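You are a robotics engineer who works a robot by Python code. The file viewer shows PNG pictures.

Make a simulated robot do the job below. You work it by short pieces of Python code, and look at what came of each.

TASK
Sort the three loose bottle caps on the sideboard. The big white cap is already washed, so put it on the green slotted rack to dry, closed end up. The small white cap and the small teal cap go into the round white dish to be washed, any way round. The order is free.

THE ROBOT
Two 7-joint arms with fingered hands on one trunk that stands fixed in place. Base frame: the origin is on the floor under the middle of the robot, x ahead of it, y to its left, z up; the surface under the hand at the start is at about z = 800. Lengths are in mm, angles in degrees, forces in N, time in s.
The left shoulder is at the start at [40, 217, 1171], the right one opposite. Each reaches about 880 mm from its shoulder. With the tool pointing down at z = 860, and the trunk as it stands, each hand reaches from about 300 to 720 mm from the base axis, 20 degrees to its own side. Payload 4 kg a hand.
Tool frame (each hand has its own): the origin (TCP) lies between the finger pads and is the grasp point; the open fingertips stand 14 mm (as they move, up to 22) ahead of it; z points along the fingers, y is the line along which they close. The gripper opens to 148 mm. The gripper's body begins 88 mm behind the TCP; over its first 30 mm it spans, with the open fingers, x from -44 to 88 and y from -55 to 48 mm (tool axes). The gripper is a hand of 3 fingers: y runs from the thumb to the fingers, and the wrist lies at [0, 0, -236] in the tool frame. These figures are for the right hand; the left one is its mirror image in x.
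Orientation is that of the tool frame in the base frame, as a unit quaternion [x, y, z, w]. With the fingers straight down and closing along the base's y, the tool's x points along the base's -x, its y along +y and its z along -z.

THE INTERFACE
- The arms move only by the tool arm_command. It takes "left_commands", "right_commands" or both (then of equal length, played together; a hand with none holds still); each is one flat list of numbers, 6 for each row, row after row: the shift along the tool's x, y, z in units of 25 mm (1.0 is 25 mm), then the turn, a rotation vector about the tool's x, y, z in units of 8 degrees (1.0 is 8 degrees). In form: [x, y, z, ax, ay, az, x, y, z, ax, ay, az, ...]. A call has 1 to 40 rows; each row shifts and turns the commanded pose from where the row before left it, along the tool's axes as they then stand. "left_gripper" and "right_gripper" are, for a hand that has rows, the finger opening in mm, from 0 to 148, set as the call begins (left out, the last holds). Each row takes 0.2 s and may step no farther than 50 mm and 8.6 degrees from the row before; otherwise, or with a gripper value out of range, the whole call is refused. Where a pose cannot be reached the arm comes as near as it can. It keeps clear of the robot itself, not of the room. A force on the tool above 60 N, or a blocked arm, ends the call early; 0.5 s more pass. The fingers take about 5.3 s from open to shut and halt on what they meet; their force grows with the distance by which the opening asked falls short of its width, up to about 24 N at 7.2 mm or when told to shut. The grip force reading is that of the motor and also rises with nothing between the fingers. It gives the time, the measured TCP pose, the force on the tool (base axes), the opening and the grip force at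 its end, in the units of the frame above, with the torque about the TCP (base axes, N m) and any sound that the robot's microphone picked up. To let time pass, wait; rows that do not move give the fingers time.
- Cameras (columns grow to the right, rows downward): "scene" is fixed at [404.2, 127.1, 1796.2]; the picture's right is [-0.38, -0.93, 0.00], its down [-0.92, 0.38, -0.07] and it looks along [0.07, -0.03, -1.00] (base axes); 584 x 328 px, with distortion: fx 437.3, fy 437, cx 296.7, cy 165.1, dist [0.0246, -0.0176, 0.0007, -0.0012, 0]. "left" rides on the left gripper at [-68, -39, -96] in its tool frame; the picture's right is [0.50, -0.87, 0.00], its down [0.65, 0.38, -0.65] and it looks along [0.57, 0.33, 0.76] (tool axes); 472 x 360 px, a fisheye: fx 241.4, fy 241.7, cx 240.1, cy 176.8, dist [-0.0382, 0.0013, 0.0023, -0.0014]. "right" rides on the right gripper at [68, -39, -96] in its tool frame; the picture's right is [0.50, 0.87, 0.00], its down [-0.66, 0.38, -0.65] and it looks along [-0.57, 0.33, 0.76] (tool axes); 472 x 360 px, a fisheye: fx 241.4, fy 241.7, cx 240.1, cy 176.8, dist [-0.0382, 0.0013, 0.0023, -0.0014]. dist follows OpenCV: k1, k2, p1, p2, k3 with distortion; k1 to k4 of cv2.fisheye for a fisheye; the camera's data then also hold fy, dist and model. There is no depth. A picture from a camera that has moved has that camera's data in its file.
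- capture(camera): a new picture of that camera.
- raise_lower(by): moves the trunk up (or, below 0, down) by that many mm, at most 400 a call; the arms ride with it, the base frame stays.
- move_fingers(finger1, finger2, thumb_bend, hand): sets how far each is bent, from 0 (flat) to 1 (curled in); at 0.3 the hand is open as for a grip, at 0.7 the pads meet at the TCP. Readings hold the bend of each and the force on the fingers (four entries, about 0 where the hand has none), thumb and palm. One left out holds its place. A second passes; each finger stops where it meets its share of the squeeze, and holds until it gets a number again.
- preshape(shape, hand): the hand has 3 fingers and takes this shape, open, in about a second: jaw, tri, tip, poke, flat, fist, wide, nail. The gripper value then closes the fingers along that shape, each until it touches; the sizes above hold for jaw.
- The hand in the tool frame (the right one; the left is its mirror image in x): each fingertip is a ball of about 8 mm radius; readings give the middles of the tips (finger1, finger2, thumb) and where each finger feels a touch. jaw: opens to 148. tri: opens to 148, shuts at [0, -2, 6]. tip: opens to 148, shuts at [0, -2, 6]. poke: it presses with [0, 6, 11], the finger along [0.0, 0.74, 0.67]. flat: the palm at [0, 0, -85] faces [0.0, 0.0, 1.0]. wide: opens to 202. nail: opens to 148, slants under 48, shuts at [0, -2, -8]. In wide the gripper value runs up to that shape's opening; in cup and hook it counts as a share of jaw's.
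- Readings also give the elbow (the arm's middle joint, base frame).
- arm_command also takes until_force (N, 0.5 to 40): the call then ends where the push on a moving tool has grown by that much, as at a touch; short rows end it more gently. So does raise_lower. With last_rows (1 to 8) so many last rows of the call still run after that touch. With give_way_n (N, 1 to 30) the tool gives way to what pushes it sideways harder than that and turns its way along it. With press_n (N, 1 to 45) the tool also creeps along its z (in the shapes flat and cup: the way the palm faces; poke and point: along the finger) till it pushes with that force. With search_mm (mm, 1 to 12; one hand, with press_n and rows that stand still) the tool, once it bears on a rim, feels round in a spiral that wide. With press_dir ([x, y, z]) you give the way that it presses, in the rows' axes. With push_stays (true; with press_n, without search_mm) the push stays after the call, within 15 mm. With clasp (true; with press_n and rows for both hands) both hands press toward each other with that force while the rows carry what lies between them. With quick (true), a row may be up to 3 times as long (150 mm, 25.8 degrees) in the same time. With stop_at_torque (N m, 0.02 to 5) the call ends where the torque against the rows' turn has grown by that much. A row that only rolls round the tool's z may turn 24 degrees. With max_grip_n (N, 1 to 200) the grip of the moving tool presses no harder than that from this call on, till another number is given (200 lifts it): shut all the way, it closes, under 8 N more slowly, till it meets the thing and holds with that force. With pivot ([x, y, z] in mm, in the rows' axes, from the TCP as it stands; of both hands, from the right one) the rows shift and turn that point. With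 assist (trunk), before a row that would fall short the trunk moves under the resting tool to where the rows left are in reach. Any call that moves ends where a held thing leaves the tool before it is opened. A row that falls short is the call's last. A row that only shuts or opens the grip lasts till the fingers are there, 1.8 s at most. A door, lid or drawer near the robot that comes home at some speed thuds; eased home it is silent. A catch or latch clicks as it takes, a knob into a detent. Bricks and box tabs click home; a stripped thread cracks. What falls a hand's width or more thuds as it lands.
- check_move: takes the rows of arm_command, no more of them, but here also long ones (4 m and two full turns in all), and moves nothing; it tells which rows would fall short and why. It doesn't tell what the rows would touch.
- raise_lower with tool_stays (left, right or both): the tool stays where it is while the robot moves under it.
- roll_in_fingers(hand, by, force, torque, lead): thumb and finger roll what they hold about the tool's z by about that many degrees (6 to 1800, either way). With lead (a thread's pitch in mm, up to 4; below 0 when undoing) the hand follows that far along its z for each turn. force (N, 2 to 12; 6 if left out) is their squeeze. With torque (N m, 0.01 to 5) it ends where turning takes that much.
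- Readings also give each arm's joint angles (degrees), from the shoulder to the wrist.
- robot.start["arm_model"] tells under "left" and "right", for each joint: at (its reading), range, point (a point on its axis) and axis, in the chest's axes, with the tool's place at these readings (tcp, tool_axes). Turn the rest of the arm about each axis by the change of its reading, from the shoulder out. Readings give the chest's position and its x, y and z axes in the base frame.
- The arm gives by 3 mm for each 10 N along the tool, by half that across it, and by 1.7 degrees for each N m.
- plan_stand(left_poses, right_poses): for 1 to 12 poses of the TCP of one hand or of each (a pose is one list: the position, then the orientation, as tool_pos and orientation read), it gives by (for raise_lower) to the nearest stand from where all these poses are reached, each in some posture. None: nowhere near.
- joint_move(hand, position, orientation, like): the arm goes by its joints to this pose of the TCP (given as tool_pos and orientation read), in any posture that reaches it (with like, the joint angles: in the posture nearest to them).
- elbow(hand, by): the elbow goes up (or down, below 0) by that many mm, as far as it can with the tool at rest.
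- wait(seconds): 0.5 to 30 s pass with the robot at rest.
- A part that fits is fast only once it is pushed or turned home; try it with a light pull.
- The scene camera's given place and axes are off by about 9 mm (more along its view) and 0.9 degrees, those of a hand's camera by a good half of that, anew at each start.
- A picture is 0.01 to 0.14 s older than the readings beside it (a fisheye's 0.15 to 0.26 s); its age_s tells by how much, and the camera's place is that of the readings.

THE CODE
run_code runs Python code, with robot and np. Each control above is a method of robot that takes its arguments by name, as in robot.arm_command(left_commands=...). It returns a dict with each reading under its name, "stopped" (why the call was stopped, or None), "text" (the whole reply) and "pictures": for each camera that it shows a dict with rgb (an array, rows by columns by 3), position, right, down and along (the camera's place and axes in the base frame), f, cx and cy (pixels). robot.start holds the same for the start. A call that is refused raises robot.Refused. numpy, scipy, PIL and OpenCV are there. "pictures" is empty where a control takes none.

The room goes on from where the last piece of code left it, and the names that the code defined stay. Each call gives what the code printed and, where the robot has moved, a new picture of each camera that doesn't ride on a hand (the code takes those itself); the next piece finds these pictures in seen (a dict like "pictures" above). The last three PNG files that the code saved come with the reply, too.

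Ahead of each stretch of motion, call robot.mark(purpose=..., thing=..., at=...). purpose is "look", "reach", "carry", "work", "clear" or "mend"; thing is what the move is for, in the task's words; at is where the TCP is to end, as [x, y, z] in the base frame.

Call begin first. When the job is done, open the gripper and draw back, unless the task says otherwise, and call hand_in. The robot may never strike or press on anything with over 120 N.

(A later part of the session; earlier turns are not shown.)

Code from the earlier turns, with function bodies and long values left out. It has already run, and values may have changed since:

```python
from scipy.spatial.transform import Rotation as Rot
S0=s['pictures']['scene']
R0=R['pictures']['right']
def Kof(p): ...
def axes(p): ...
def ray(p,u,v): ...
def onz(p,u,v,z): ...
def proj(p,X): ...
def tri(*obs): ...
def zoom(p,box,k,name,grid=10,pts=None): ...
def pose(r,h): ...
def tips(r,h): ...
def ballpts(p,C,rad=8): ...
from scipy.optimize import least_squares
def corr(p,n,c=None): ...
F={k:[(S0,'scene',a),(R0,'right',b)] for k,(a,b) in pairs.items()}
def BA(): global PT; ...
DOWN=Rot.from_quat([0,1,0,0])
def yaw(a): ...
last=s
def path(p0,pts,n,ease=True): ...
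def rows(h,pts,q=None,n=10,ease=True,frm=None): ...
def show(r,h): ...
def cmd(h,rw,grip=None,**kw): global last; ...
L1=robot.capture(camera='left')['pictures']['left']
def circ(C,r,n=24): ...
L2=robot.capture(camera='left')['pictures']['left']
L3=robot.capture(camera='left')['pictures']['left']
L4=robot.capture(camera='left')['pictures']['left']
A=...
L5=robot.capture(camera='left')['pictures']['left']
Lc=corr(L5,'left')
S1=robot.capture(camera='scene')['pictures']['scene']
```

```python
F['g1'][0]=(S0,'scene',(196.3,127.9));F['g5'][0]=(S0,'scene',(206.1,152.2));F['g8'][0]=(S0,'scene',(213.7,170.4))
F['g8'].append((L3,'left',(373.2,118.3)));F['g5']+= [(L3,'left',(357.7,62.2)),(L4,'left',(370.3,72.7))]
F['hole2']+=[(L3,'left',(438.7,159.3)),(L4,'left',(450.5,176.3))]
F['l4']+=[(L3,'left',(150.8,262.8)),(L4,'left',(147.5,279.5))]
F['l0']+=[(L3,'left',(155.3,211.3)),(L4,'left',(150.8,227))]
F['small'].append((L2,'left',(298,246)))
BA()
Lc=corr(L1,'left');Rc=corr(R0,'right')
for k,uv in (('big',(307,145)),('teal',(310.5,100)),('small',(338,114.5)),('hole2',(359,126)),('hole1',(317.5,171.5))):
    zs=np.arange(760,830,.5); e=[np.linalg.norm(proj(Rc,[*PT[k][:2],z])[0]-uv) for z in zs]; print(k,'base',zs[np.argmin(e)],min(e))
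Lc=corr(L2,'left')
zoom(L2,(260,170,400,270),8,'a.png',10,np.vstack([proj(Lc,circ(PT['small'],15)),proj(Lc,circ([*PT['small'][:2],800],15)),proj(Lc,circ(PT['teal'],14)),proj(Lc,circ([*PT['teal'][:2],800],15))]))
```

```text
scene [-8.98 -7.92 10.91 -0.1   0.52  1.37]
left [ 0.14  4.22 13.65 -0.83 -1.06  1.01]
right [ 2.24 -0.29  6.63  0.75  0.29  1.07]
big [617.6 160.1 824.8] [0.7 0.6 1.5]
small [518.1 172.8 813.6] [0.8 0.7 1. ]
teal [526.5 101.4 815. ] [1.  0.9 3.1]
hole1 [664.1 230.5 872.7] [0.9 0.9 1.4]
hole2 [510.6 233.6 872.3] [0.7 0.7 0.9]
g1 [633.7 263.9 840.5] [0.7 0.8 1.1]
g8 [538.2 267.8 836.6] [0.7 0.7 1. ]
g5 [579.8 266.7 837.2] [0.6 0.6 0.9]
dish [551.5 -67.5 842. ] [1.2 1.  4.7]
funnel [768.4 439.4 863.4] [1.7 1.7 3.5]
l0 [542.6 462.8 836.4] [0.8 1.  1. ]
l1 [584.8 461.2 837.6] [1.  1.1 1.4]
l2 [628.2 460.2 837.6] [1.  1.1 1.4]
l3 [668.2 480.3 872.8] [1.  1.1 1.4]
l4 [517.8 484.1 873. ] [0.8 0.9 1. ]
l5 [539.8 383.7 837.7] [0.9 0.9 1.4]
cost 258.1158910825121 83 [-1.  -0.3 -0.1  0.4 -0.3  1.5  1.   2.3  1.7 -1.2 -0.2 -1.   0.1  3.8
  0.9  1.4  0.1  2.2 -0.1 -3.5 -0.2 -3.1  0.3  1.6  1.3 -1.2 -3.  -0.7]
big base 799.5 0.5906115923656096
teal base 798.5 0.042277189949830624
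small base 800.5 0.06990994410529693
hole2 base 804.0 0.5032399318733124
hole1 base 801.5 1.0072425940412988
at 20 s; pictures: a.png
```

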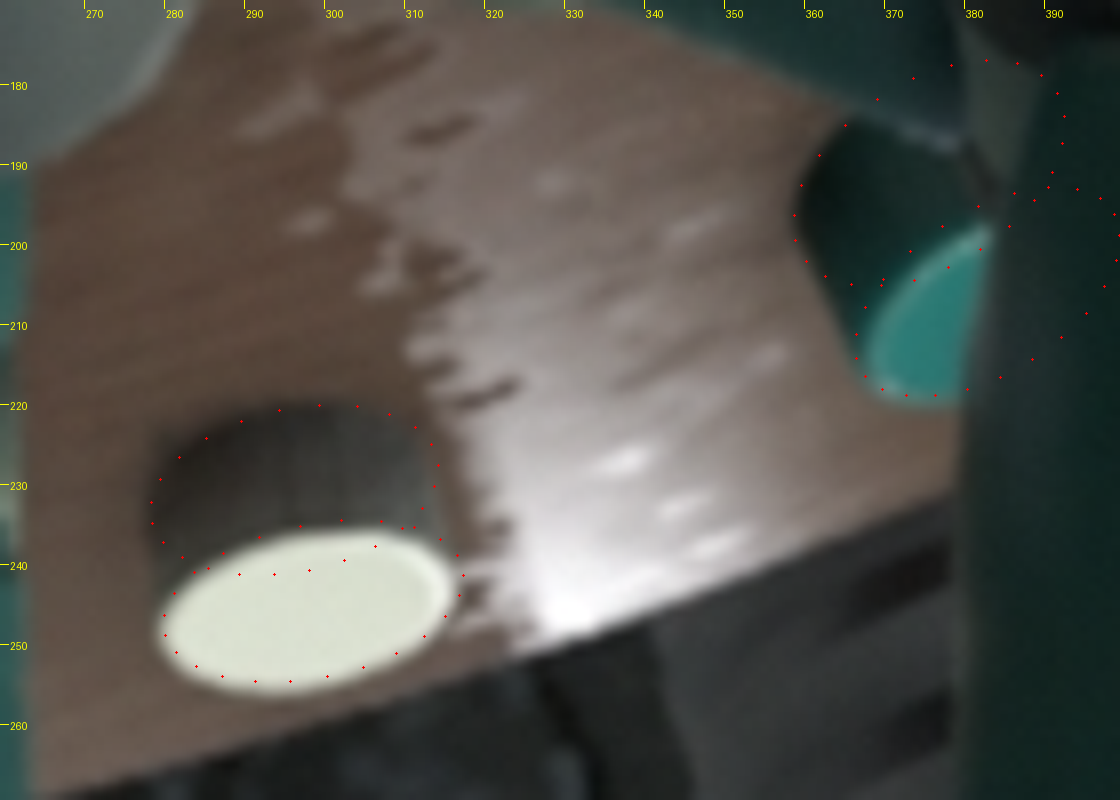

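```python
for k in ('g1','g5'): F[k]=[o for o in F[k] if o[0] is not L1]
BA()
T=PT['teal'].copy()
assert np.linalg.norm(T[:2]-[530,100])<8
robot.mark(purpose='reach',thing='small teal cap',at=[float(T[0]),float(T[1]),816])
cmd('right',rows('right',[[T[0],T[1]-10,1020],[T[0],T[1],870]],DOWN,16),54)
r7=last
R1=robot.capture(camera='right')['pictures']['right'];Rc=corr(R1,'right')
zoom(R1,(0,0,472,360),3,'a.png',20,np.vstack([proj(Rc,circ(PT['small'],15)),proj(Rc,circ(PT['teal'],14))]+[ballpts(Rc,c) for c in tips(last,'right')]))
```

```text
scene [-9.96 -0.79  4.58  0.58  0.63  0.28]
left [-2.05  4.38 15.51 -0.63  0.09  0.03]
right [ 2.48 -1.08  6.99  0.18  0.14  0.3 ]
big [619.7 159.3 829.3] [0.7 0.6 1.5]
small [520.4 170.1 814.3] [0.9 0.7 1. ]
teal [530.5  99.5 815.7] [1.  0.9 3.1]
hole1 [667.  232.9 870.9] [1.  0.9 1.4]
hole2 [512.2 232.2 870.9] [0.7 0.7 0.9]
g1 [640.9 268.  834.7] [1.  0.9 1.4]
g8 [539.2 267.1 834.8] [0.8 0.7 1.1]
g5 [582.2 267.4 835.7] [0.6 0.6 1.1]
dish [557.6 -69.2 845.7] [1.3 1.  4.7]
funnel [768.4 445.4 861.7] [1.7 1.7 3.6]
l0 [538.5 463.5 833.7] [0.8 1.  1.1]
l1 [582.  463.9 834.7] [1.  1.1 1.5]
l2 [625.8 463.9 834.7] [1.  1.1 1.5]
l3 [665.3 485.1 870.7] [1.1 1.2 1.4]
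l4 [513.  484.6 870.5] [0.9 0.9 1. ]
l5 [538.3 385.1 834.7] [0.9 1.  1.5]
cost 44.25949543209593 79 [-0.1  0.2 -0.4 -0.3 -0.   0.2  0.5 -0.1  0.4 -0.4  1.1  0.5  0.2  1.2
 -1.2 -1.  -0.7  1.3 -0.8 -1.   1.  -0.   0.2  0.5  0.6 -0.7 -1.8 -0. ]
t 24.1 stopped None
  right_tool_pos [528.5, 100.8, 873.1]
  right_orientation [0.0, 1.0, -0.001, -0.001]
  right_ft_force [-0.2, -0.1, 0.2]
  right_moment [-0.01, 0.02, 0.01]
  right_grip_width 54.2
  right_grasp_force 0.1
  right_shape jaw
  right_bend [0.56, 0.56, 0.56]
  right_finger forces [0.1, 0.2, 0.1, 0.0, 0.0, 0.0]
  right_fingertips [[30.6, 17.2, 4.6], [-29.9, 17.1, 4.8], [-0.4, -35.4, 6.0]]
  right_joint angles [82.0, -5.5, -88.2, 63.5, -132.7, 107.7, 124.7]
  right_elbow [395.9, -154.6, 1122.0]
["right joints allow a turn about the tool's z of: [60.0, -300.0]", 'trunk travel left (down, up): [-341.0, 164.0]', 'chest position: [6.0, 1.3, 1170.3]']
at 24 s; pictures: scene, a.png
```

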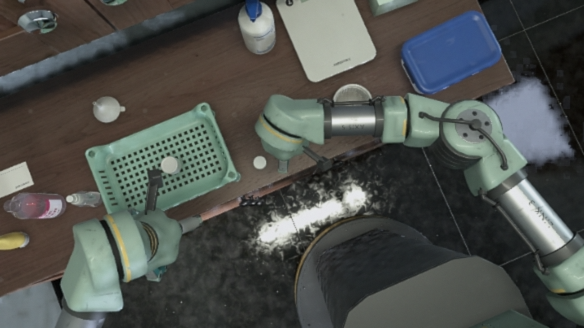

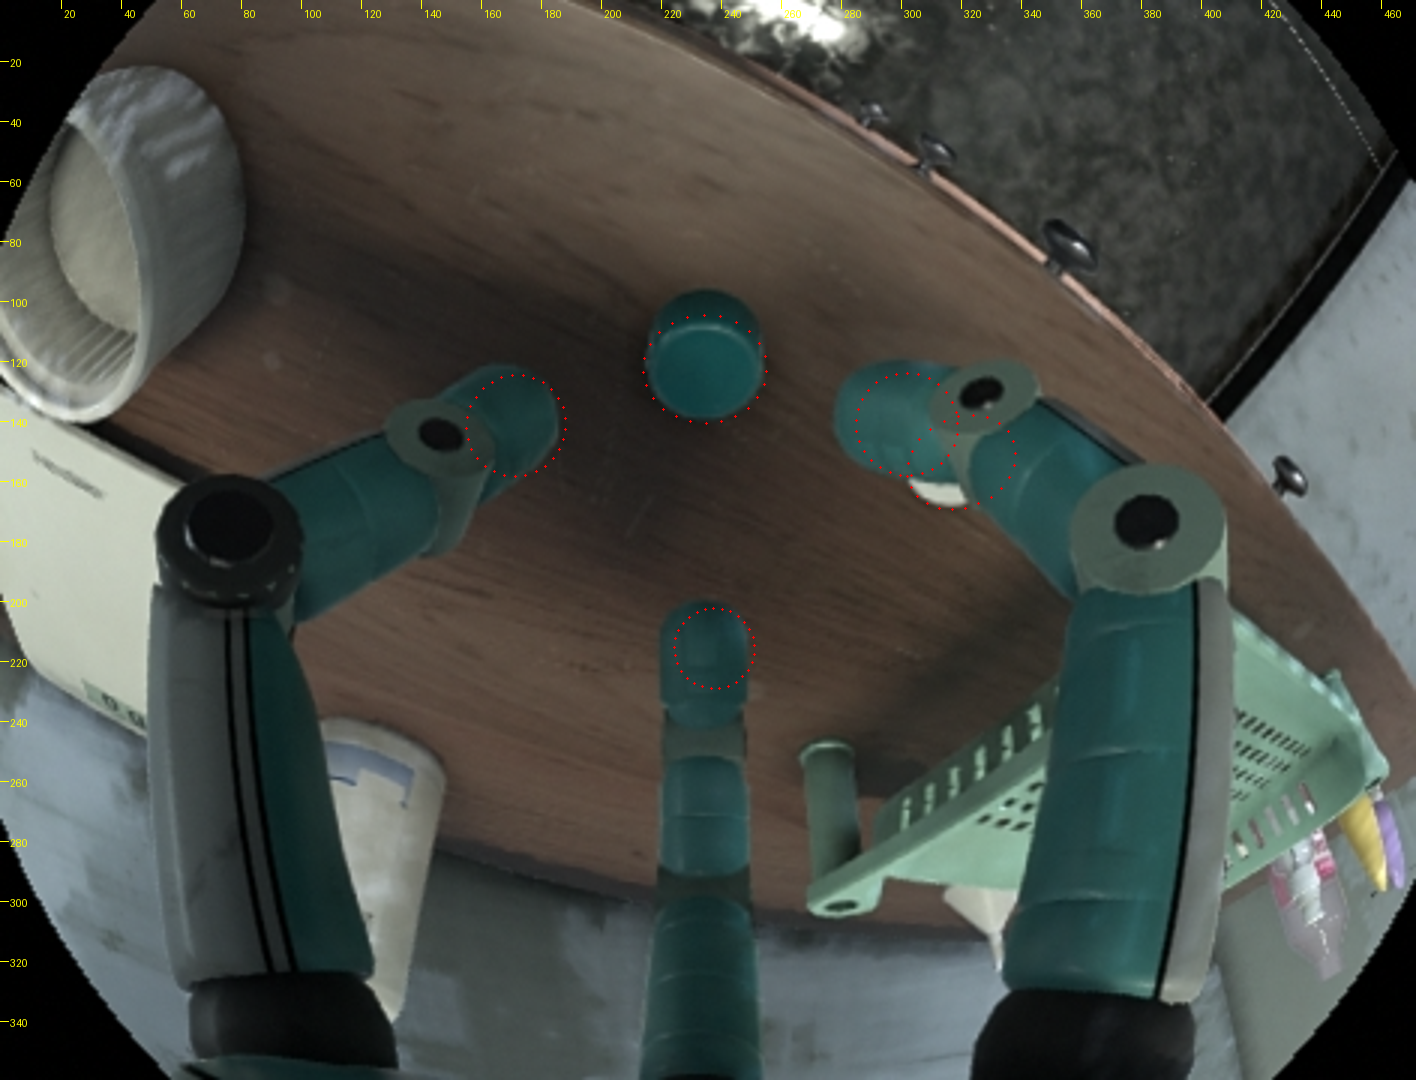

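```python
cmd('right',rows('right',[[530,100,824]],DOWN,5),46)
if last['stopped'] is None:
    cmd('right',[0,0,2/25,0,0,0]*6,until_force=2.5)
R2=robot.capture(camera='right')['pictures']['right'];Rc=corr(R2,'right')
p=last['right_tool_pos']
zoom(R2,(100,60,380,300),4,'a.png',20,np.vstack([proj(Rc,circ([p[0],p[1],816],14)),proj(Rc,circ([p[0],p[1],801],15))]+[ballpts(Rc,c) for c in tips(last,'right')]))
```

```text
t 25.6 stopped None
  right_tool_pos [531.8, 97.1, 823.5]
  right_orientation [0.0, 1.0, -0.001, -0.001]
  right_ft_force [0.3, 0.0, -0.1]
  right_moment [-0.03, -0.01, 0.01]
  right_grip_width 45.1
  right_grasp_force 0.1
  right_shape jaw
  right_bend [0.58, 0.58, 0.58]
  right_finger forces [0.0, 0.1, 0.0, 0.1, 0.0, 0.0]
  right_fingertips [[26.2, 17.0, 5.7], [-25.3, 15.7, 6.1], [-0.1, -31.4, 6.3]]
  right_joint angles [76.3, -6.4, -87.7, 59.9, -136.6, 104.5, 123.5]
  right_elbow [390.5, -145.9, 1088.3]
["right joints allow a turn about the tool's z of: [60.0, -300.0]", 'trunk travel left (down, up): [-341.0, 164.0]', 'chest position: [6.0, 1.3, 1169.9]']
t 27.3 stopped stopped in row 6 (right hand): the force on the tool changed by as much as was asked; the commanded pose now lies on the row's line, as far along as the tool got
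  right_tool_pos [531.5, 97.8, 814.8]
  right_orientation [0.0, 1.0, 0.003, 0.0]
  right_ft_force [0.0, -1.1, -0.1]
  right_moment [0.01, -0.02, -0.02]
  right_grip_width 45.8
  right_grasp_force 0.1
  right_shape jaw
  right_bend [0.58, 0.58, 0.58]
  right_finger forces [0.0, 0.1, 0.0, 0.0, 0.0, 0.0]
  right_fingertips [[26.7, 16.3, 5.6], [-27.1, 15.5, 5.8], [-0.1, -31.4, 6.3]]
  right_joint angles [75.4, -6.2, -87.7, 60.0, -136.9, 103.4, 124.0]
  right_elbow [387.7, -147.4, 1081.3]
["right joints allow a turn about the tool's z of: [60.0, -300.0]", 'trunk travel left (down, up): [-341.0, 165.0]', 'chest position: [6.2, 1.4, 1169.9]', "stopped in row 6 (right hand): the force on the tool changed by as much as was asked; the commanded pose now lies on the row's line, as far along as the tool got"]
at 27 s; pictures: scene, a.png
```

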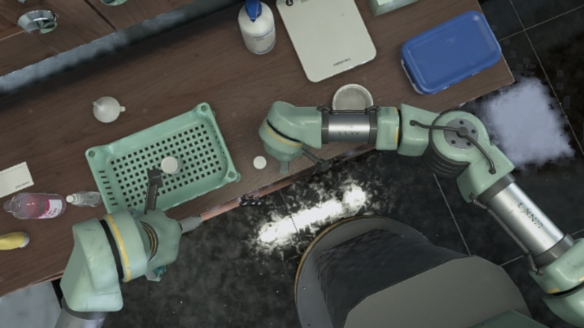

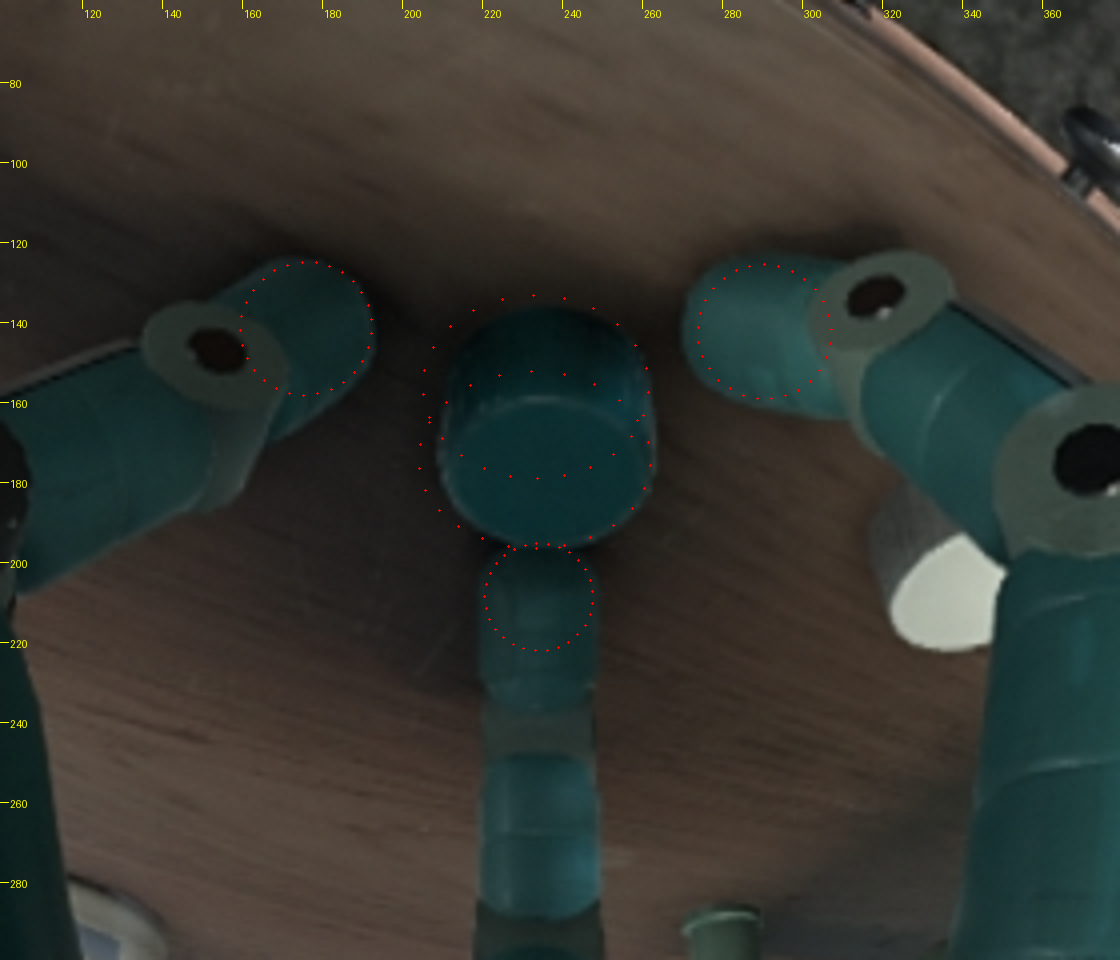

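```python
cmd('right',[0.]*18,0,max_grip_n=7)
R3=robot.capture(camera='right')['pictures']['right']
zoom(R3,(130,90,340,260),4,'a.png',20)
if 18<last['right_grip_width']<32:
    robot.mark(purpose='carry',thing='small teal cap',at=[557,-69,835])
    cmd('right',[0,0,-8/25,0,0,0]*4)
    R4=robot.capture(camera='right')['pictures']['right']
    zoom(R4,(130,90,340,260),4,'b.png',20)
    zoom(R4,(0,0,472,360),3,'c.png',20)
```

```text
t 29.1 stopped None
  right_tool_pos [531.3, 98.1, 814.6]
  right_orientation [0.0, 1.0, 0.003, 0.0]
  right_ft_force [0.5, -0.8, 0.7]
  right_mean force [0.02, -0.37, 0.71]
  right_moment [0.0, -0.02, 0.03]
  right_grip_width 23.2
  right_grasp_force 7.1
  right_shape jaw
  right_bend [0.64, 0.64, 0.64]
  right_finger forces [6.2, 6.1, 0.0, 0.0, 5.9, 0.0]
  right_fingertips [[18.1, 10.0, 6.0], [-17.7, 9.3, 5.6], [-0.3, -17.8, 5.9]]
  right_touch [[13.4, 6.6, 6.7], [-12.5, 6.6, 6.7], [1.7, -12.9, 6.2]]
  right_joint angles [75.4, -6.3, -87.7, 59.9, -137.0, 103.4, 124.0]
  right_elbow [390.0, -143.6, 1082.1]
["right joints allow a turn about the tool's z of: [60.0, -300.0]", 'trunk travel left (down, up): [-341.0, 165.0]', 'chest position: [5.9, 1.3, 1169.9]']
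t 30.7 stopped None
  right_tool_pos [531.4, 98.6, 845.9]
  right_orientation [0.0, 1.0, 0.003, 0.0]
  right_ft_force [-1.2, 0.2, -0.3]
  right_moment [0.0, -0.04, 0.0]
  right_grip_width 23.3
  right_grasp_force 6.8
  right_shape jaw
  right_bend [0.64, 0.64, 0.64]
  right_finger forces [6.3, 6.2, 0.0, 0.0, 5.6, 0.1]
  right_fingertips [[18.1, 10.0, 6.0], [-17.7, 9.3, 5.6], [-0.3, -17.8, 5.9]]
  right_touch [[13.5, 7.8, 5.9], [-12.0, 6.8, 6.5], [0.8, -12.3, 6.6]]
  right_joint angles [78.7, -5.7, -87.2, 62.2, -135.6, 106.3, 124.0]
  right_elbow [393.5, -152.8, 1100.5]
["right joints allow a turn about the tool's z of: [60.0, -300.0]", 'trunk travel left (down, up): [-341.0, 165.0]', 'chest position: [6.0, 1.3, 1169.9]']
at 31 s; pictures: scene, a.png, b.png, c.png
```

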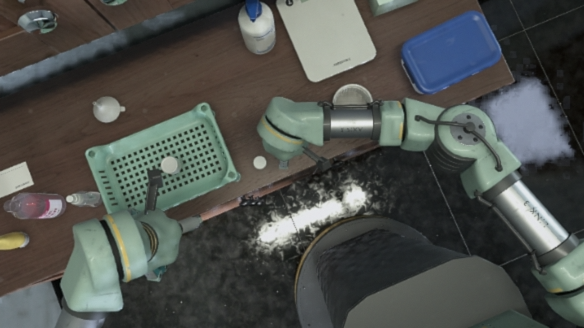

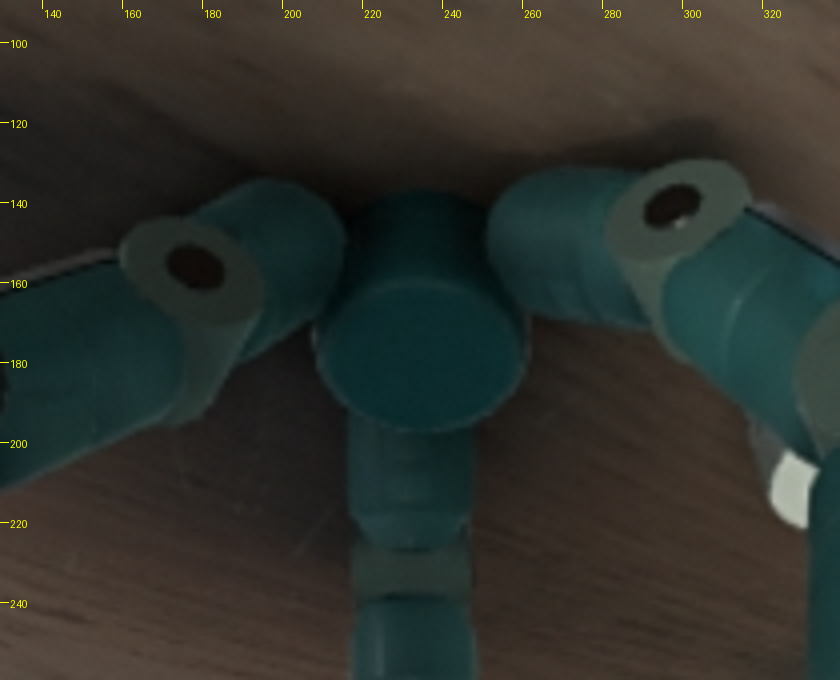

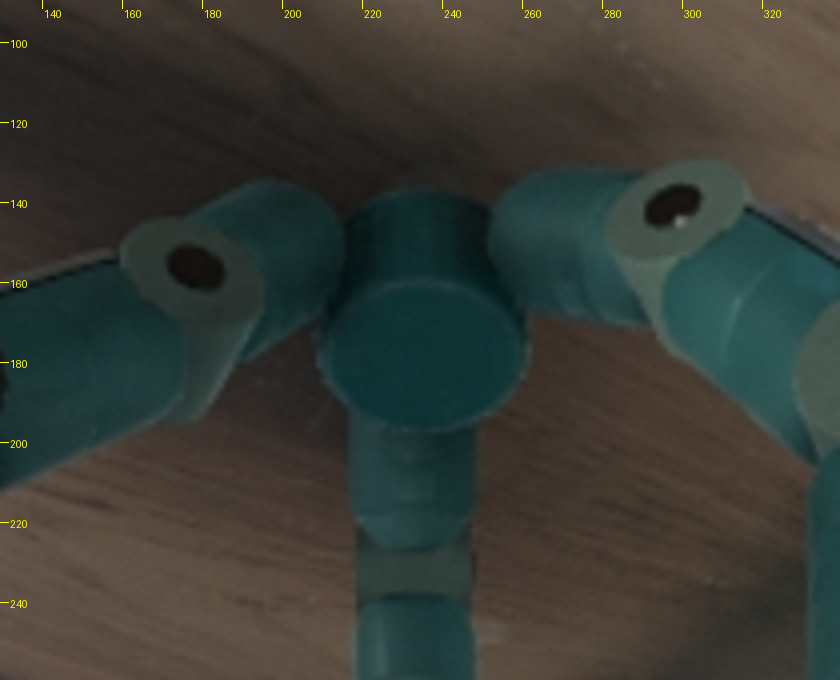

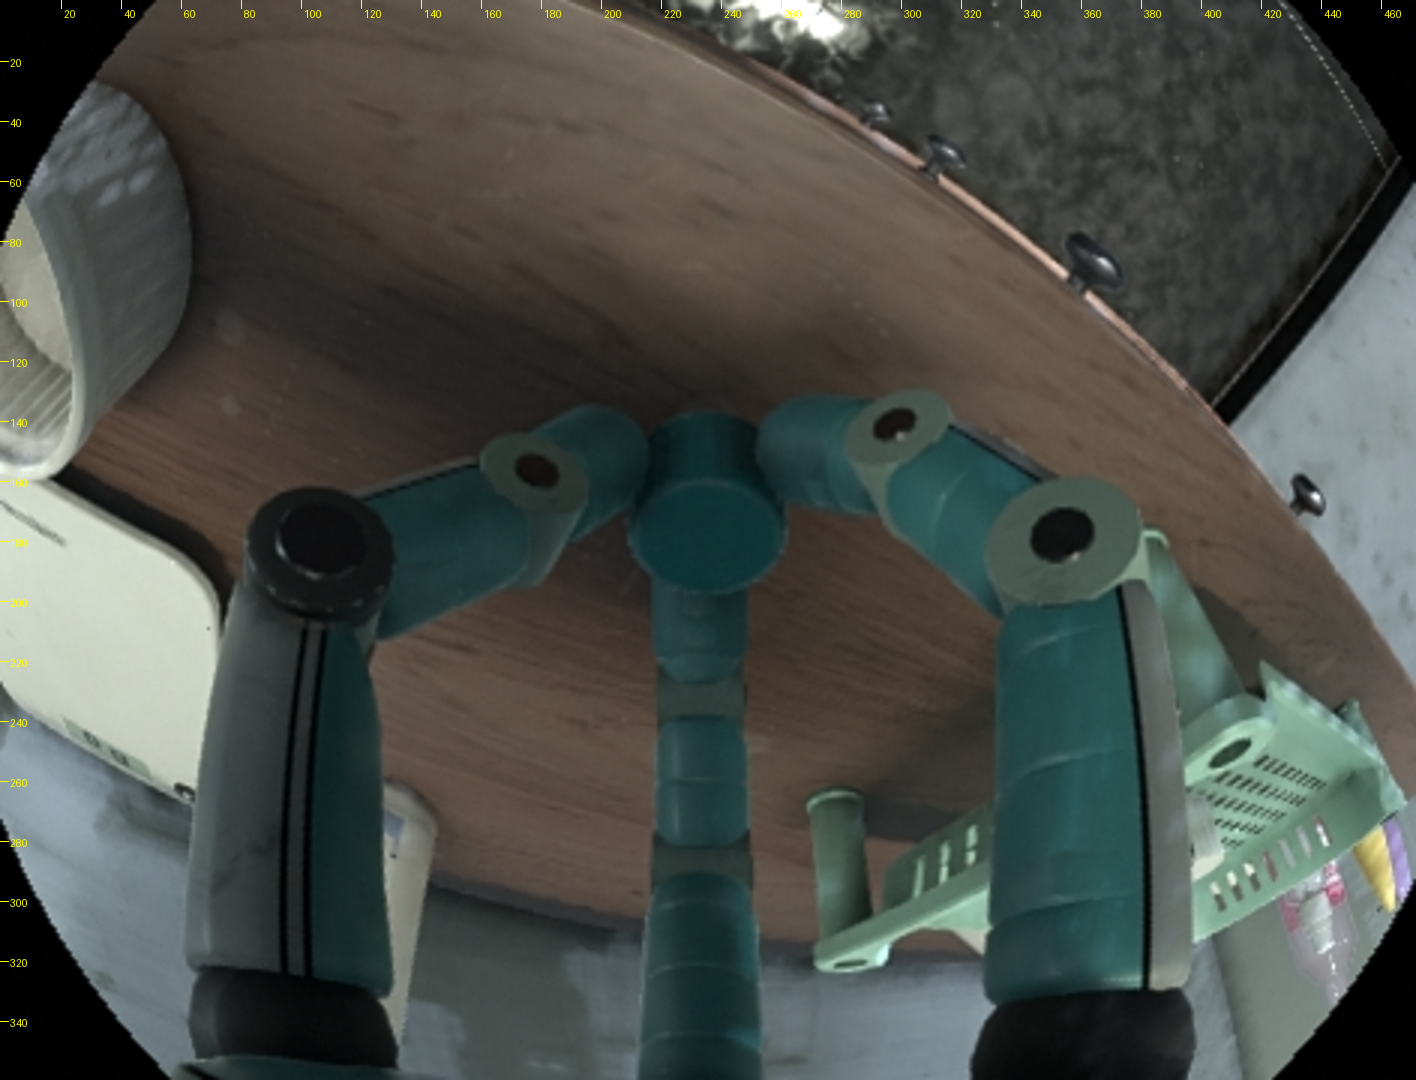

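```python
r8=last
def toolplane(P,r,uv,x):
    p,q=pose(r,'right');o,d=ray(corr(P,'right'),*uv);o=q.inv().apply(o-p);d=q.inv().apply(d);return (o+d*(x-o[0])/d[0]).round(1)
for P,r,uvs in ((R4,r8,[(178.3,155.7),(160,153),(175,143.5),(107,178.5),(81.5,183),(105,161.5),(120,164.5),(158,151.5)]),(R1,r7,[(146.5,144),(128,141),(143,131.5),(76,175),(51.5,180),(76,157.5),(90,159),(127,141)])):
    print(r['right_grip_width'],[list(toolplane(P,r,uv,9)[1:]) for uv in uvs])
rim=[(S0,'scene',uv) for uv in [(332.7,103),(371.6,105),(352.5,84.5),(352.5,122.8)]]+[(R0,'right',uv) for uv in [(202.7,74),(254,75),(229,51),(228,98.7)]]+[(R1,'right',uv) for uv in [(48,90),(45,125),(27,138),(6,122),(39,58)]]+[(R4,'right',uv) for uv in [(26,125),(20,152),(19,90)]]
def rr(x): return [np.linalg.norm(onz(corr(p,n),*uv,x[2])[:2]-x[:2])-x[3] for p,n,uv in rim]
o=least_squares(rr,[557,-69,845,42]);print(o.x,o.fun.round(1));DISH=o.x
fl=[(R1,'right',uv) for uv in [(16.5,70),(20,87),(30,102),(43,110),(19,52)]]+[(R0,'right',uv) for uv in [(207.5,70),(229,88),(212,82),(248,70)]]
o=least_squares(lambda x:[np.linalg.norm(onz(corr(p,n),*uv,x[0])[:2]-DISH[:2])-x[1] for p,n,uv in fl],[805,35]);print(o.x,o.fun.round(1))
zoom(R1,(0,10,110,150),7,'a.png',10,proj(corr(R1,'right'),circ(DISH[:3],DISH[3],60)))
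```

```text
23.3 [[np.float64(-28.4), np.float64(-17.5)], [np.float64(-35.4), np.float64(-20.4)], [np.float64(-31.4), np.float64(-11.0)], [np.float64(-48.1), np.float64(-42.0)], [np.float64(-54.6), np.float64(-47.7)], [np.float64(-51.7), np.float64(-35.7)], [np.float64(-46.5), np.float64(-34.2)], [np.float64(-36.4), np.float64(-20.1)]]
54.2 [[np.float64(-44.4), np.float64(-15.2)], [np.float64(-51.3), np.float64(-17.9)], [np.float64(-48.2), np.float64(-8.7)], [np.float64(-60.5), np.float64(-42.6)], [np.float64(-66.6), np.float64(-48.4)], [np.float64(-64.2), np.float64(-36.1)], [np.float64(-59.5), np.float64(-34.1)], [np.float64(-51.6), np.float64(-18.2)]]
[559.03689095 -69.48054532 842.21939038  42.33016039] [ 0.3  1.1  0.6  0.7  0.5  1.   0.9  1.5 -0.7  0.7  0.9 -5.5 -0.9 -0.5
  2.8 -3.4]
[806.18017712  37.16455338] [ 0.   0.1 -0.4  0.3 -0.3  1.7 -0.9  2.1 -2.6]
at 31 s; pictures: a.png
```

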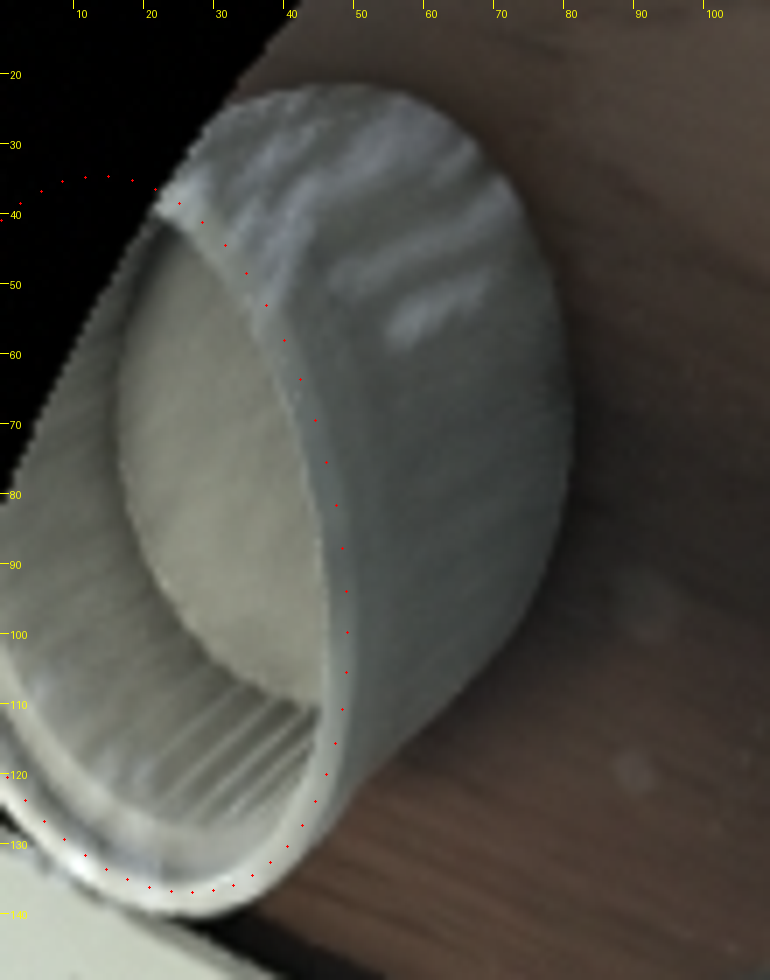

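```python
def spheres(w):
    a=(w-23.3)/(54.2-23.3)
    ch=np.array([[w/2+8,6,9],[29.5+16*a,-17+2*a,9.5],[49+12.5*a,-42,11.5]])
    c=np.vstack([np.linspace(ch[0],ch[1],8),np.linspace(ch[1],ch[2],8)])
    return np.vstack([np.c_[c[:,0]*np.cos(t),c[:,0]*np.sin(t),c[:,1],c[:,2]] for t in np.radians([30,150,270])])
prof=np.vstack([np.linspace([0,806],[37,806],30),np.linspace([37,806],[38.5,836],30),np.linspace([38.5,836],[40.5,843],8),np.linspace([40.5,843],[45,843],5)])
def clear(p,q,w):
    sp=spheres(w);X=p+q.apply(sp[:,:3]);rz=np.c_[np.linalg.norm(X[:,:2]-DISH[:2],axis=1),X[:,2]]
    return (np.linalg.norm(rz[:,None]-prof[None],axis=2).min(1)-sp[:,3]).min()
def relpose(ang,d,tilt,w,yw=0,m=1.5):
    u=np.array([np.cos(np.radians(ang)),np.sin(np.radians(ang)),0])
    q=Rot.from_rotvec(np.radians(tilt)*np.cross([0,0,-1],u))*yaw(yw)
    for z in np.arange(870,810,-.5):
        c=np.array([*DISH[:2],z])+d*u; p=c-q.apply([0,0,7])
        if clear(p,q,w)<m: break
    return z+.5,p+[0,0,.5],q
for ang,w in ((90,30),(330,34),(270,34)):
    print(ang,w)
    for d in (0,6,10,14,18): print(' d',d,[float(relpose(ang,d,t,w)[0]-813) for t in (0,10,15,20,25,30)])
```

```text
90 30
 d 0 [16.5, 26.0, 30.0, 33.5, 36.5, 39.5]
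 d 6 [24.0, 19.0, 23.5, 27.5, 31.5, 35.5]
 d 10 [30.0, 25.5, 23.5, 25.5, 29.5, 34.0]
 d 14 [36.0, 33.5, 32.5, 31.0, 29.5, 32.5]
 d 18 [38.5, 36.5, 35.5, 34.0, 33.0, 32.0]
330 34
 d 0 [21.0, 29.5, 33.0, 36.0, 39.0, 42.0]
 d 6 [28.0, 24.0, 26.0, 30.0, 34.0, 37.5]
 d 10 [34.0, 31.5, 30.0, 28.0, 32.0, 36.0]
 d 14 [37.5, 35.5, 34.0, 33.0, 31.5, 34.5]
 d 18 [39.5, 37.0, 36.0, 34.5, 33.5, 33.0]
270 34
 d 0 [21.0, 26.0, 28.0, 30.0, 32.0, 34.0]
 d 6 [33.5, 28.0, 24.0, 26.0, 28.5, 31.0]
 d 10 [38.0, 33.5, 31.0, 28.5, 26.0, 28.5]
 d 14 [39.5, 35.0, 33.0, 30.5, 28.5, 27.0]
 d 18 [39.5, 35.5, 33.5, 31.0, 29.5, 27.5]
at 31 s; pictures: none, as the robot has not moved
```

```python
z,p,q=relpose(90,12,0,31);print(p)
robot.mark(purpose='carry',thing='small teal cap',at=[float(v) for v in p])
pts=[[533,90,880],[p[0],p[1],895],list(p)]
print(path(pose(last,'right')[0],pts,12)[0].round())
cmd('right',rows('right',pts,DOWN,12))
r9=last
R5=robot.capture(camera='right')['pictures']['right']
print(clear(*pose(last,'right'),31))
zoom(R5,(0,0,472,360),3,'a.png',20,proj(corr(R5,'right'),circ(DISH[:3],DISH[3],60)))
```

```text
[559.03689095 -57.48054532 854.5       ]
[[532.  96. 852.]
 [533.  90. 862.]
 [535.  77. 871.]
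 [538.  60. 879.]
 [542.  40. 884.]
 [546.  19. 887.]
 [549.  -2. 889.]
 [553. -23. 887.]
 [556. -41. 882.]
 [558. -53. 872.]
 [559. -57. 861.]
 [559. -57. 854.]]
t 33.7 stopped None
  right_tool_pos [558.9, -59.2, 855.6]
  right_orientation [0.0, 1.0, -0.001, -0.001]
  right_ft_force [0.6, 0.9, -1.0]
  right_moment [0.01, 0.0, 0.0]
  right_grip_width 23.2
  right_grasp_force 7.1
  right_shape jaw
  right_bend [0.63, 0.64, 0.64]
  right_finger forces [6.2, 5.8, 0.0, 0.1, 5.9, 0.1]
  right_fingertips [[18.1, 10.0, 6.0], [-16.5, 10.5, 6.1], [-0.3, -17.8, 5.9]]
  right_touch [[13.3, 6.9, 5.6], [-12.2, 6.9, 6.6], [1.2, -11.6, 5.8]]
  right_joint angles [80.4, 16.1, -87.7, 77.3, -132.7, 106.2, 117.5]
  right_elbow [393.0, -288.0, 1111.5]
["right joints allow a turn about the tool's z of: [70.0, -300.0]", 'trunk travel left (down, up): [-341.0, 165.0]', 'chest position: [4.7, 2.0, 1169.5]']
3.339656847764381
at 34 s; pictures: scene, a.png
```

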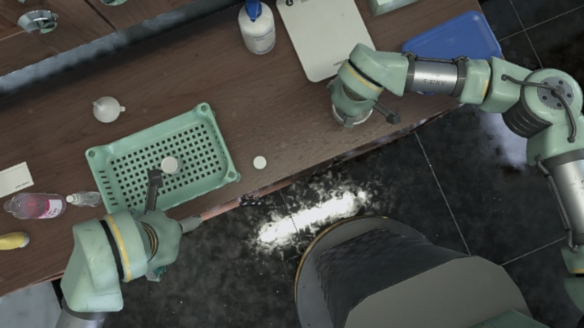

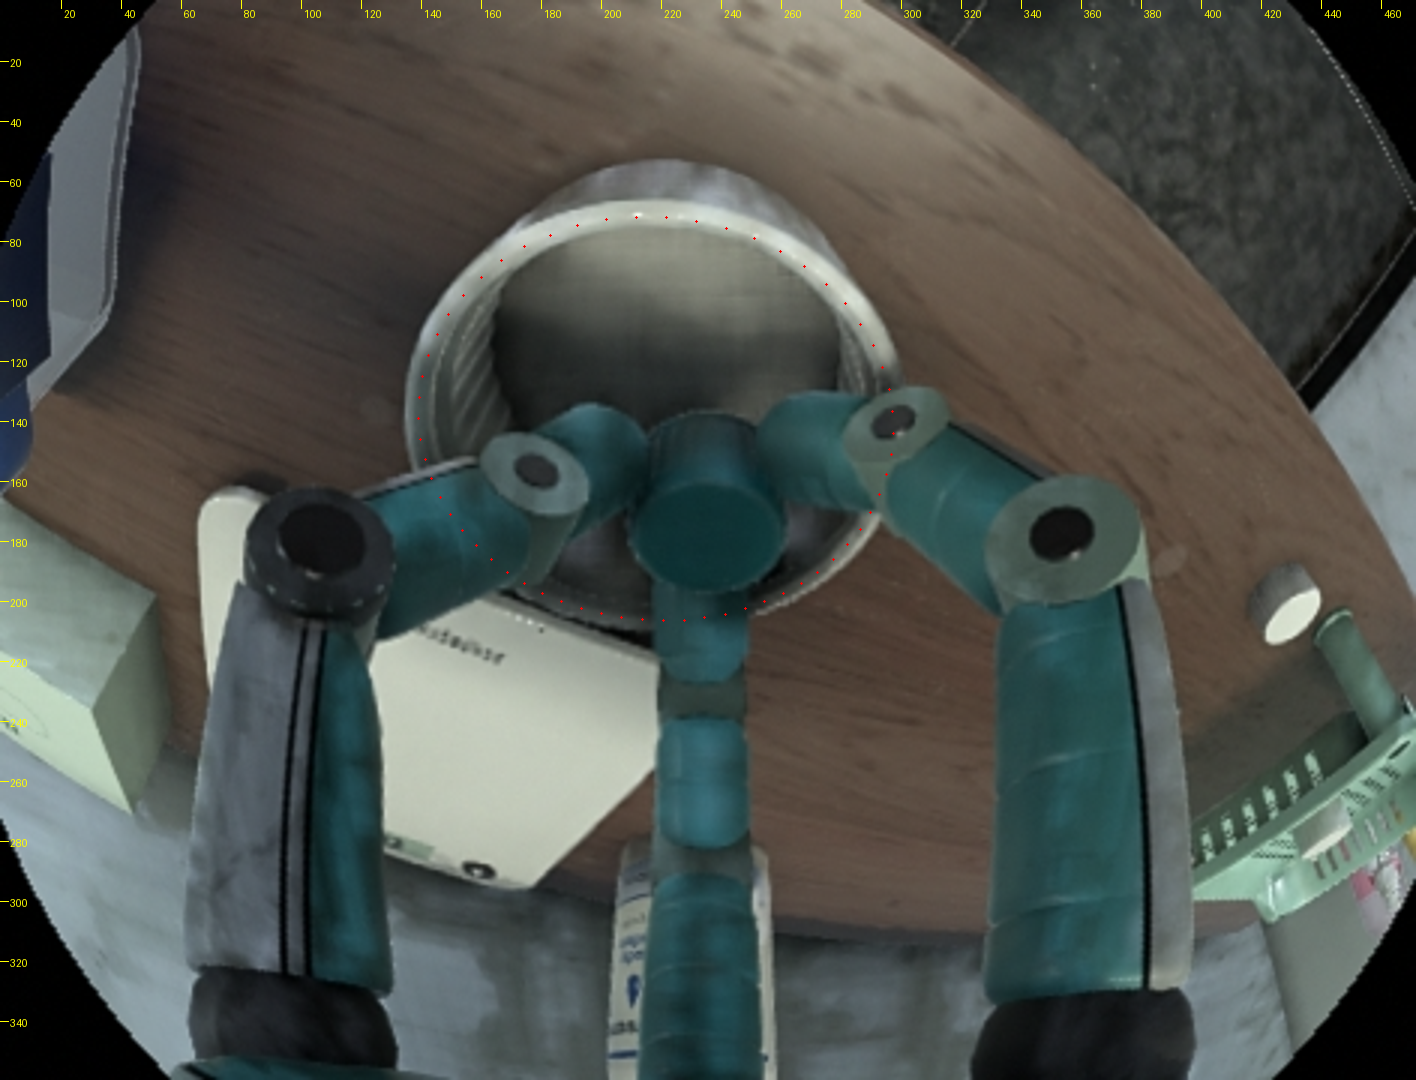

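```python
robot.mark(purpose='carry',thing='small teal cap',at=[559,-58,849])
cmd('right',rows('right',[[559,-58.3,849]],None,2))
robot.mark(purpose='clear',thing='small teal cap',at=[559,-58,849])
cmd('right',[0.]*12,31)
R6=robot.capture(camera='right')['pictures']['right']
zoom(R6,(100,40,360,260),4,'a.png',20,proj(corr(R6,'right'),circ(DISH[:3],DISH[3],60)))
# clearance to the rack for the small white cap
W=PT['small'];sp=spheres(50)
X=np.array([W[0],W[1],814.5])+DOWN.apply(sp[:,:3]);print((X[:,1]+sp[:,3]).max(),onz(corr(R5,'right'),430.5,205,814),proj(corr(R2,'right'),W))
print(onz(corr(S0,'scene'),224.5,142,871),onz(corr(S0,'scene'),237,174,871))
```

```text
t 34.3 stopped None
  right_tool_pos [559.9, -57.3, 851.8]
  right_orientation [0.0, 1.0, -0.001, -0.001]
  right_ft_force [-0.8, 0.0, 2.5]
  right_moment [0.03, -0.06, -0.05]
  right_grip_width 23.2
  right_grasp_force 7.1
  right_shape jaw
  right_bend [0.63, 0.64, 0.64]
  right_finger forces [6.3, 8.1, 0.1, 0.1, 6.2, 0.0]
  right_fingertips [[18.1, 10.0, 6.0], [-17.3, 8.5, 5.3], [-0.3, -17.8, 5.9]]
  right_touch [[12.7, 7.0, 6.2], [-15.5, 8.8, 5.3], [1.0, -12.0, 5.2]]
  right_joint angles [79.9, 15.8, -87.7, 76.8, -133.0, 105.7, 117.7]
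  right_elbow [395.1, -287.3, 1109.3]
["right joints allow a turn about the tool's z of: [70.0, -300.0]", 'trunk travel left (down, up): [-341.0, 165.0]', 'chest position: [4.6, 2.0, 1169.5]']
t 36.0 stopped None
  right_tool_pos [559.2, -59.2, 850.4]
  right_orientation [0.0, 1.0, -0.001, -0.001]
  right_ft_force [-0.3, -2.3, 3.8]
  right_mean force [-0.24, -1.37, 2.47]
  right_moment [0.06, 0.03, 0.01]
  right_grip_width 30.4
  right_grasp_force 0.1
  right_shape jaw
  right_bend [0.62, 0.63, 0.63]
  right_finger forces [2.7, 3.3, 0.0, 0.1, 0.1, 0.0]
  right_fingertips [[20.0, 11.1, 5.5], [-18.4, 11.3, 4.7], [-0.1, -21.3, 6.5]]
  right_touch [[29.9, 17.8, 5.2], [-28.0, 16.1, 5.1], None]
  right_joint angles [79.8, 15.9, -87.7, 76.9, -132.9, 105.6, 117.6]
  right_elbow [394.2, -287.5, 1109.0]
["right joints allow a turn about the tool's z of: [70.0, -300.0]", 'trunk travel left (down, up): [-341.0, 165.0]', 'chest position: [4.2, 1.7, 1169.5]']
211.4575842483144 [519.54707825 166.59182501 814.        ] [[346.50815098 206.50928241]]
[581.4503279  219.16897023 871.        ] [508.31843679 220.12423374 871.        ]
at 36 s; pictures: scene, a.png
```

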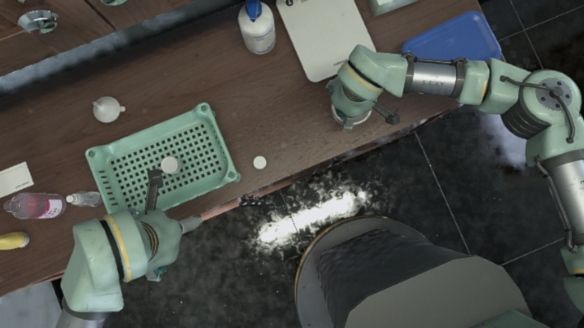

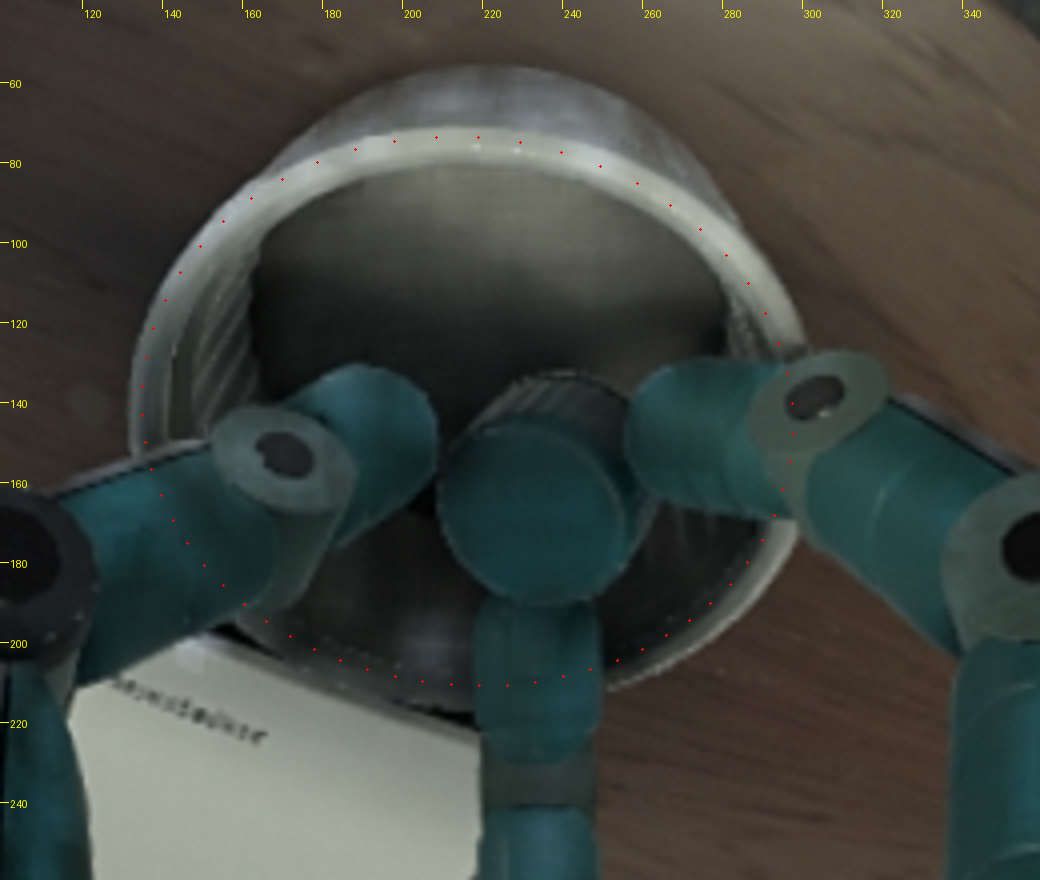

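```python
robot.mark(purpose='clear',thing='small teal cap',at=[559,-59,858])
cmd('right',[0,0,-9/25,0,0,0]+[0.]*12,39)
R6=robot.capture(camera='right')['pictures']['right']
zoom(R6,(100,40,360,260),4,'a.png',20,proj(corr(R6,'right'),circ(DISH[:3],DISH[3],60)))
```

```text
t 37.3 stopped None
  right_tool_pos [557.8, -56.1, 859.5]
  right_orientation [0.0, 1.0, -0.001, -0.001]
  right_ft_force [0.4, -0.5, 0.1]
  right_mean force [-0.38, -0.86, 0.85]
  right_moment [-0.02, 0.0, -0.01]
  right_grip_width 41.0
  right_grasp_force 0.1
  right_shape jaw
  right_bend [0.57, 0.56, 0.6]
  right_finger forces [0.0, 0.0, 0.1, 0.0, 0.0, 0.1]
  right_fingertips [[27.2, 16.4, 6.3], [-28.6, 16.2, 6.7], [0.0, -26.9, 5.6]]
  right_joint angles [80.7, 15.8, -87.7, 77.2, -132.6, 106.3, 117.6]
  right_elbow [393.4, -287.7, 1110.7]
["right joints allow a turn about the tool's z of: [70.0, -300.0]", 'trunk travel left (down, up): [-341.0, 165.0]', 'chest position: [4.7, 2.1, 1169.5]']
at 37 s; pictures: scene, a.png
```

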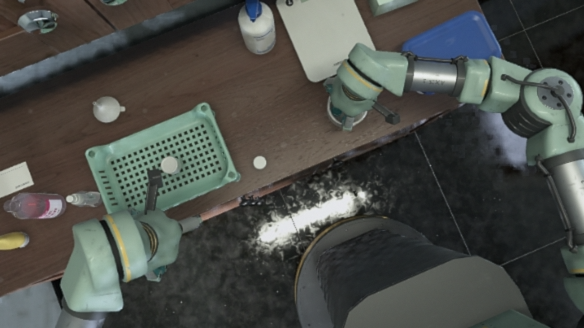

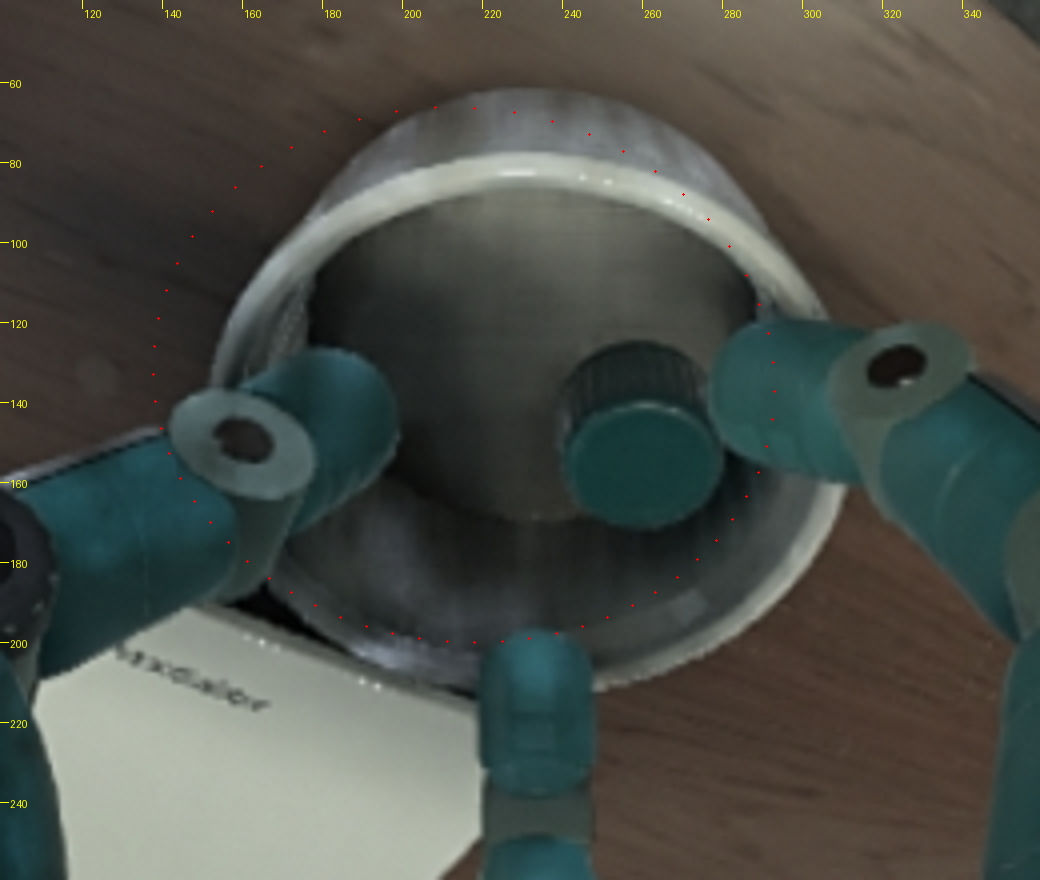

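```python
r10=last
TEAL=onz(corr(R6,'right'),260.5,155.5,820);print('teal',TEAL)
robot.mark(purpose='reach',thing='small white cap',at=[520,168,815])
pts=[[557,-56,895],[521,160,895],[520,168,838]]
print(path(pose(last,'right')[0],pts,13)[0].round())
cmd('right',rows('right',pts,DOWN,13))
r11=last
R7=robot.capture(camera='right')['pictures']['right'];Rc=corr(R7,'right')
zoom(R7,(0,0,472,360),3,'a.png',20,proj(Rc,circ([520,168,813],15)))
```

```text
teal [565.3626548  -33.91906175 820.        ]
[[557. -54. 868.]
 [556. -45. 878.]
 [552. -28. 887.]
 [549.  -5. 891.]
 [544.  20. 894.]
 [540.  47. 895.]
 [535.  75. 894.]
 [531. 102. 891.]
 [527. 127. 884.]
 [523. 147. 873.]
 [521. 160. 859.]
 [520. 166. 846.]
 [520. 168. 838.]]
t 40.5 stopped None
  right_tool_pos [521.1, 166.1, 837.7]
  right_orientation [0.001, 1.0, -0.001, 0.003]
  right_ft_force [-0.2, -0.6, 1.0]
  right_moment [0.01, 0.01, 0.01]
  right_grip_width 38.9
  right_grasp_force 0.1
  right_shape jaw
  right_bend [0.59, 0.59, 0.6]
  right_finger forces [0.0, 0.0, 0.1, 0.0, 0.1, 0.0]
  right_fingertips [[24.6, 14.4, 5.7], [-24.3, 13.8, 6.2], [0.0, -26.9, 5.6]]
  right_joint angles [78.4, -18.3, -89.2, 46.2, -133.6, 103.0, 122.7]
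  right_elbow [370.9, -73.5, 1103.7]
["right joints allow a turn about the tool's z of: [60.0, -300.0]", 'trunk travel left (down, up): [-341.0, 165.0]', 'chest position: [4.9, 2.1, 1169.3]']
at 40 s; pictures: scene, a.png
```

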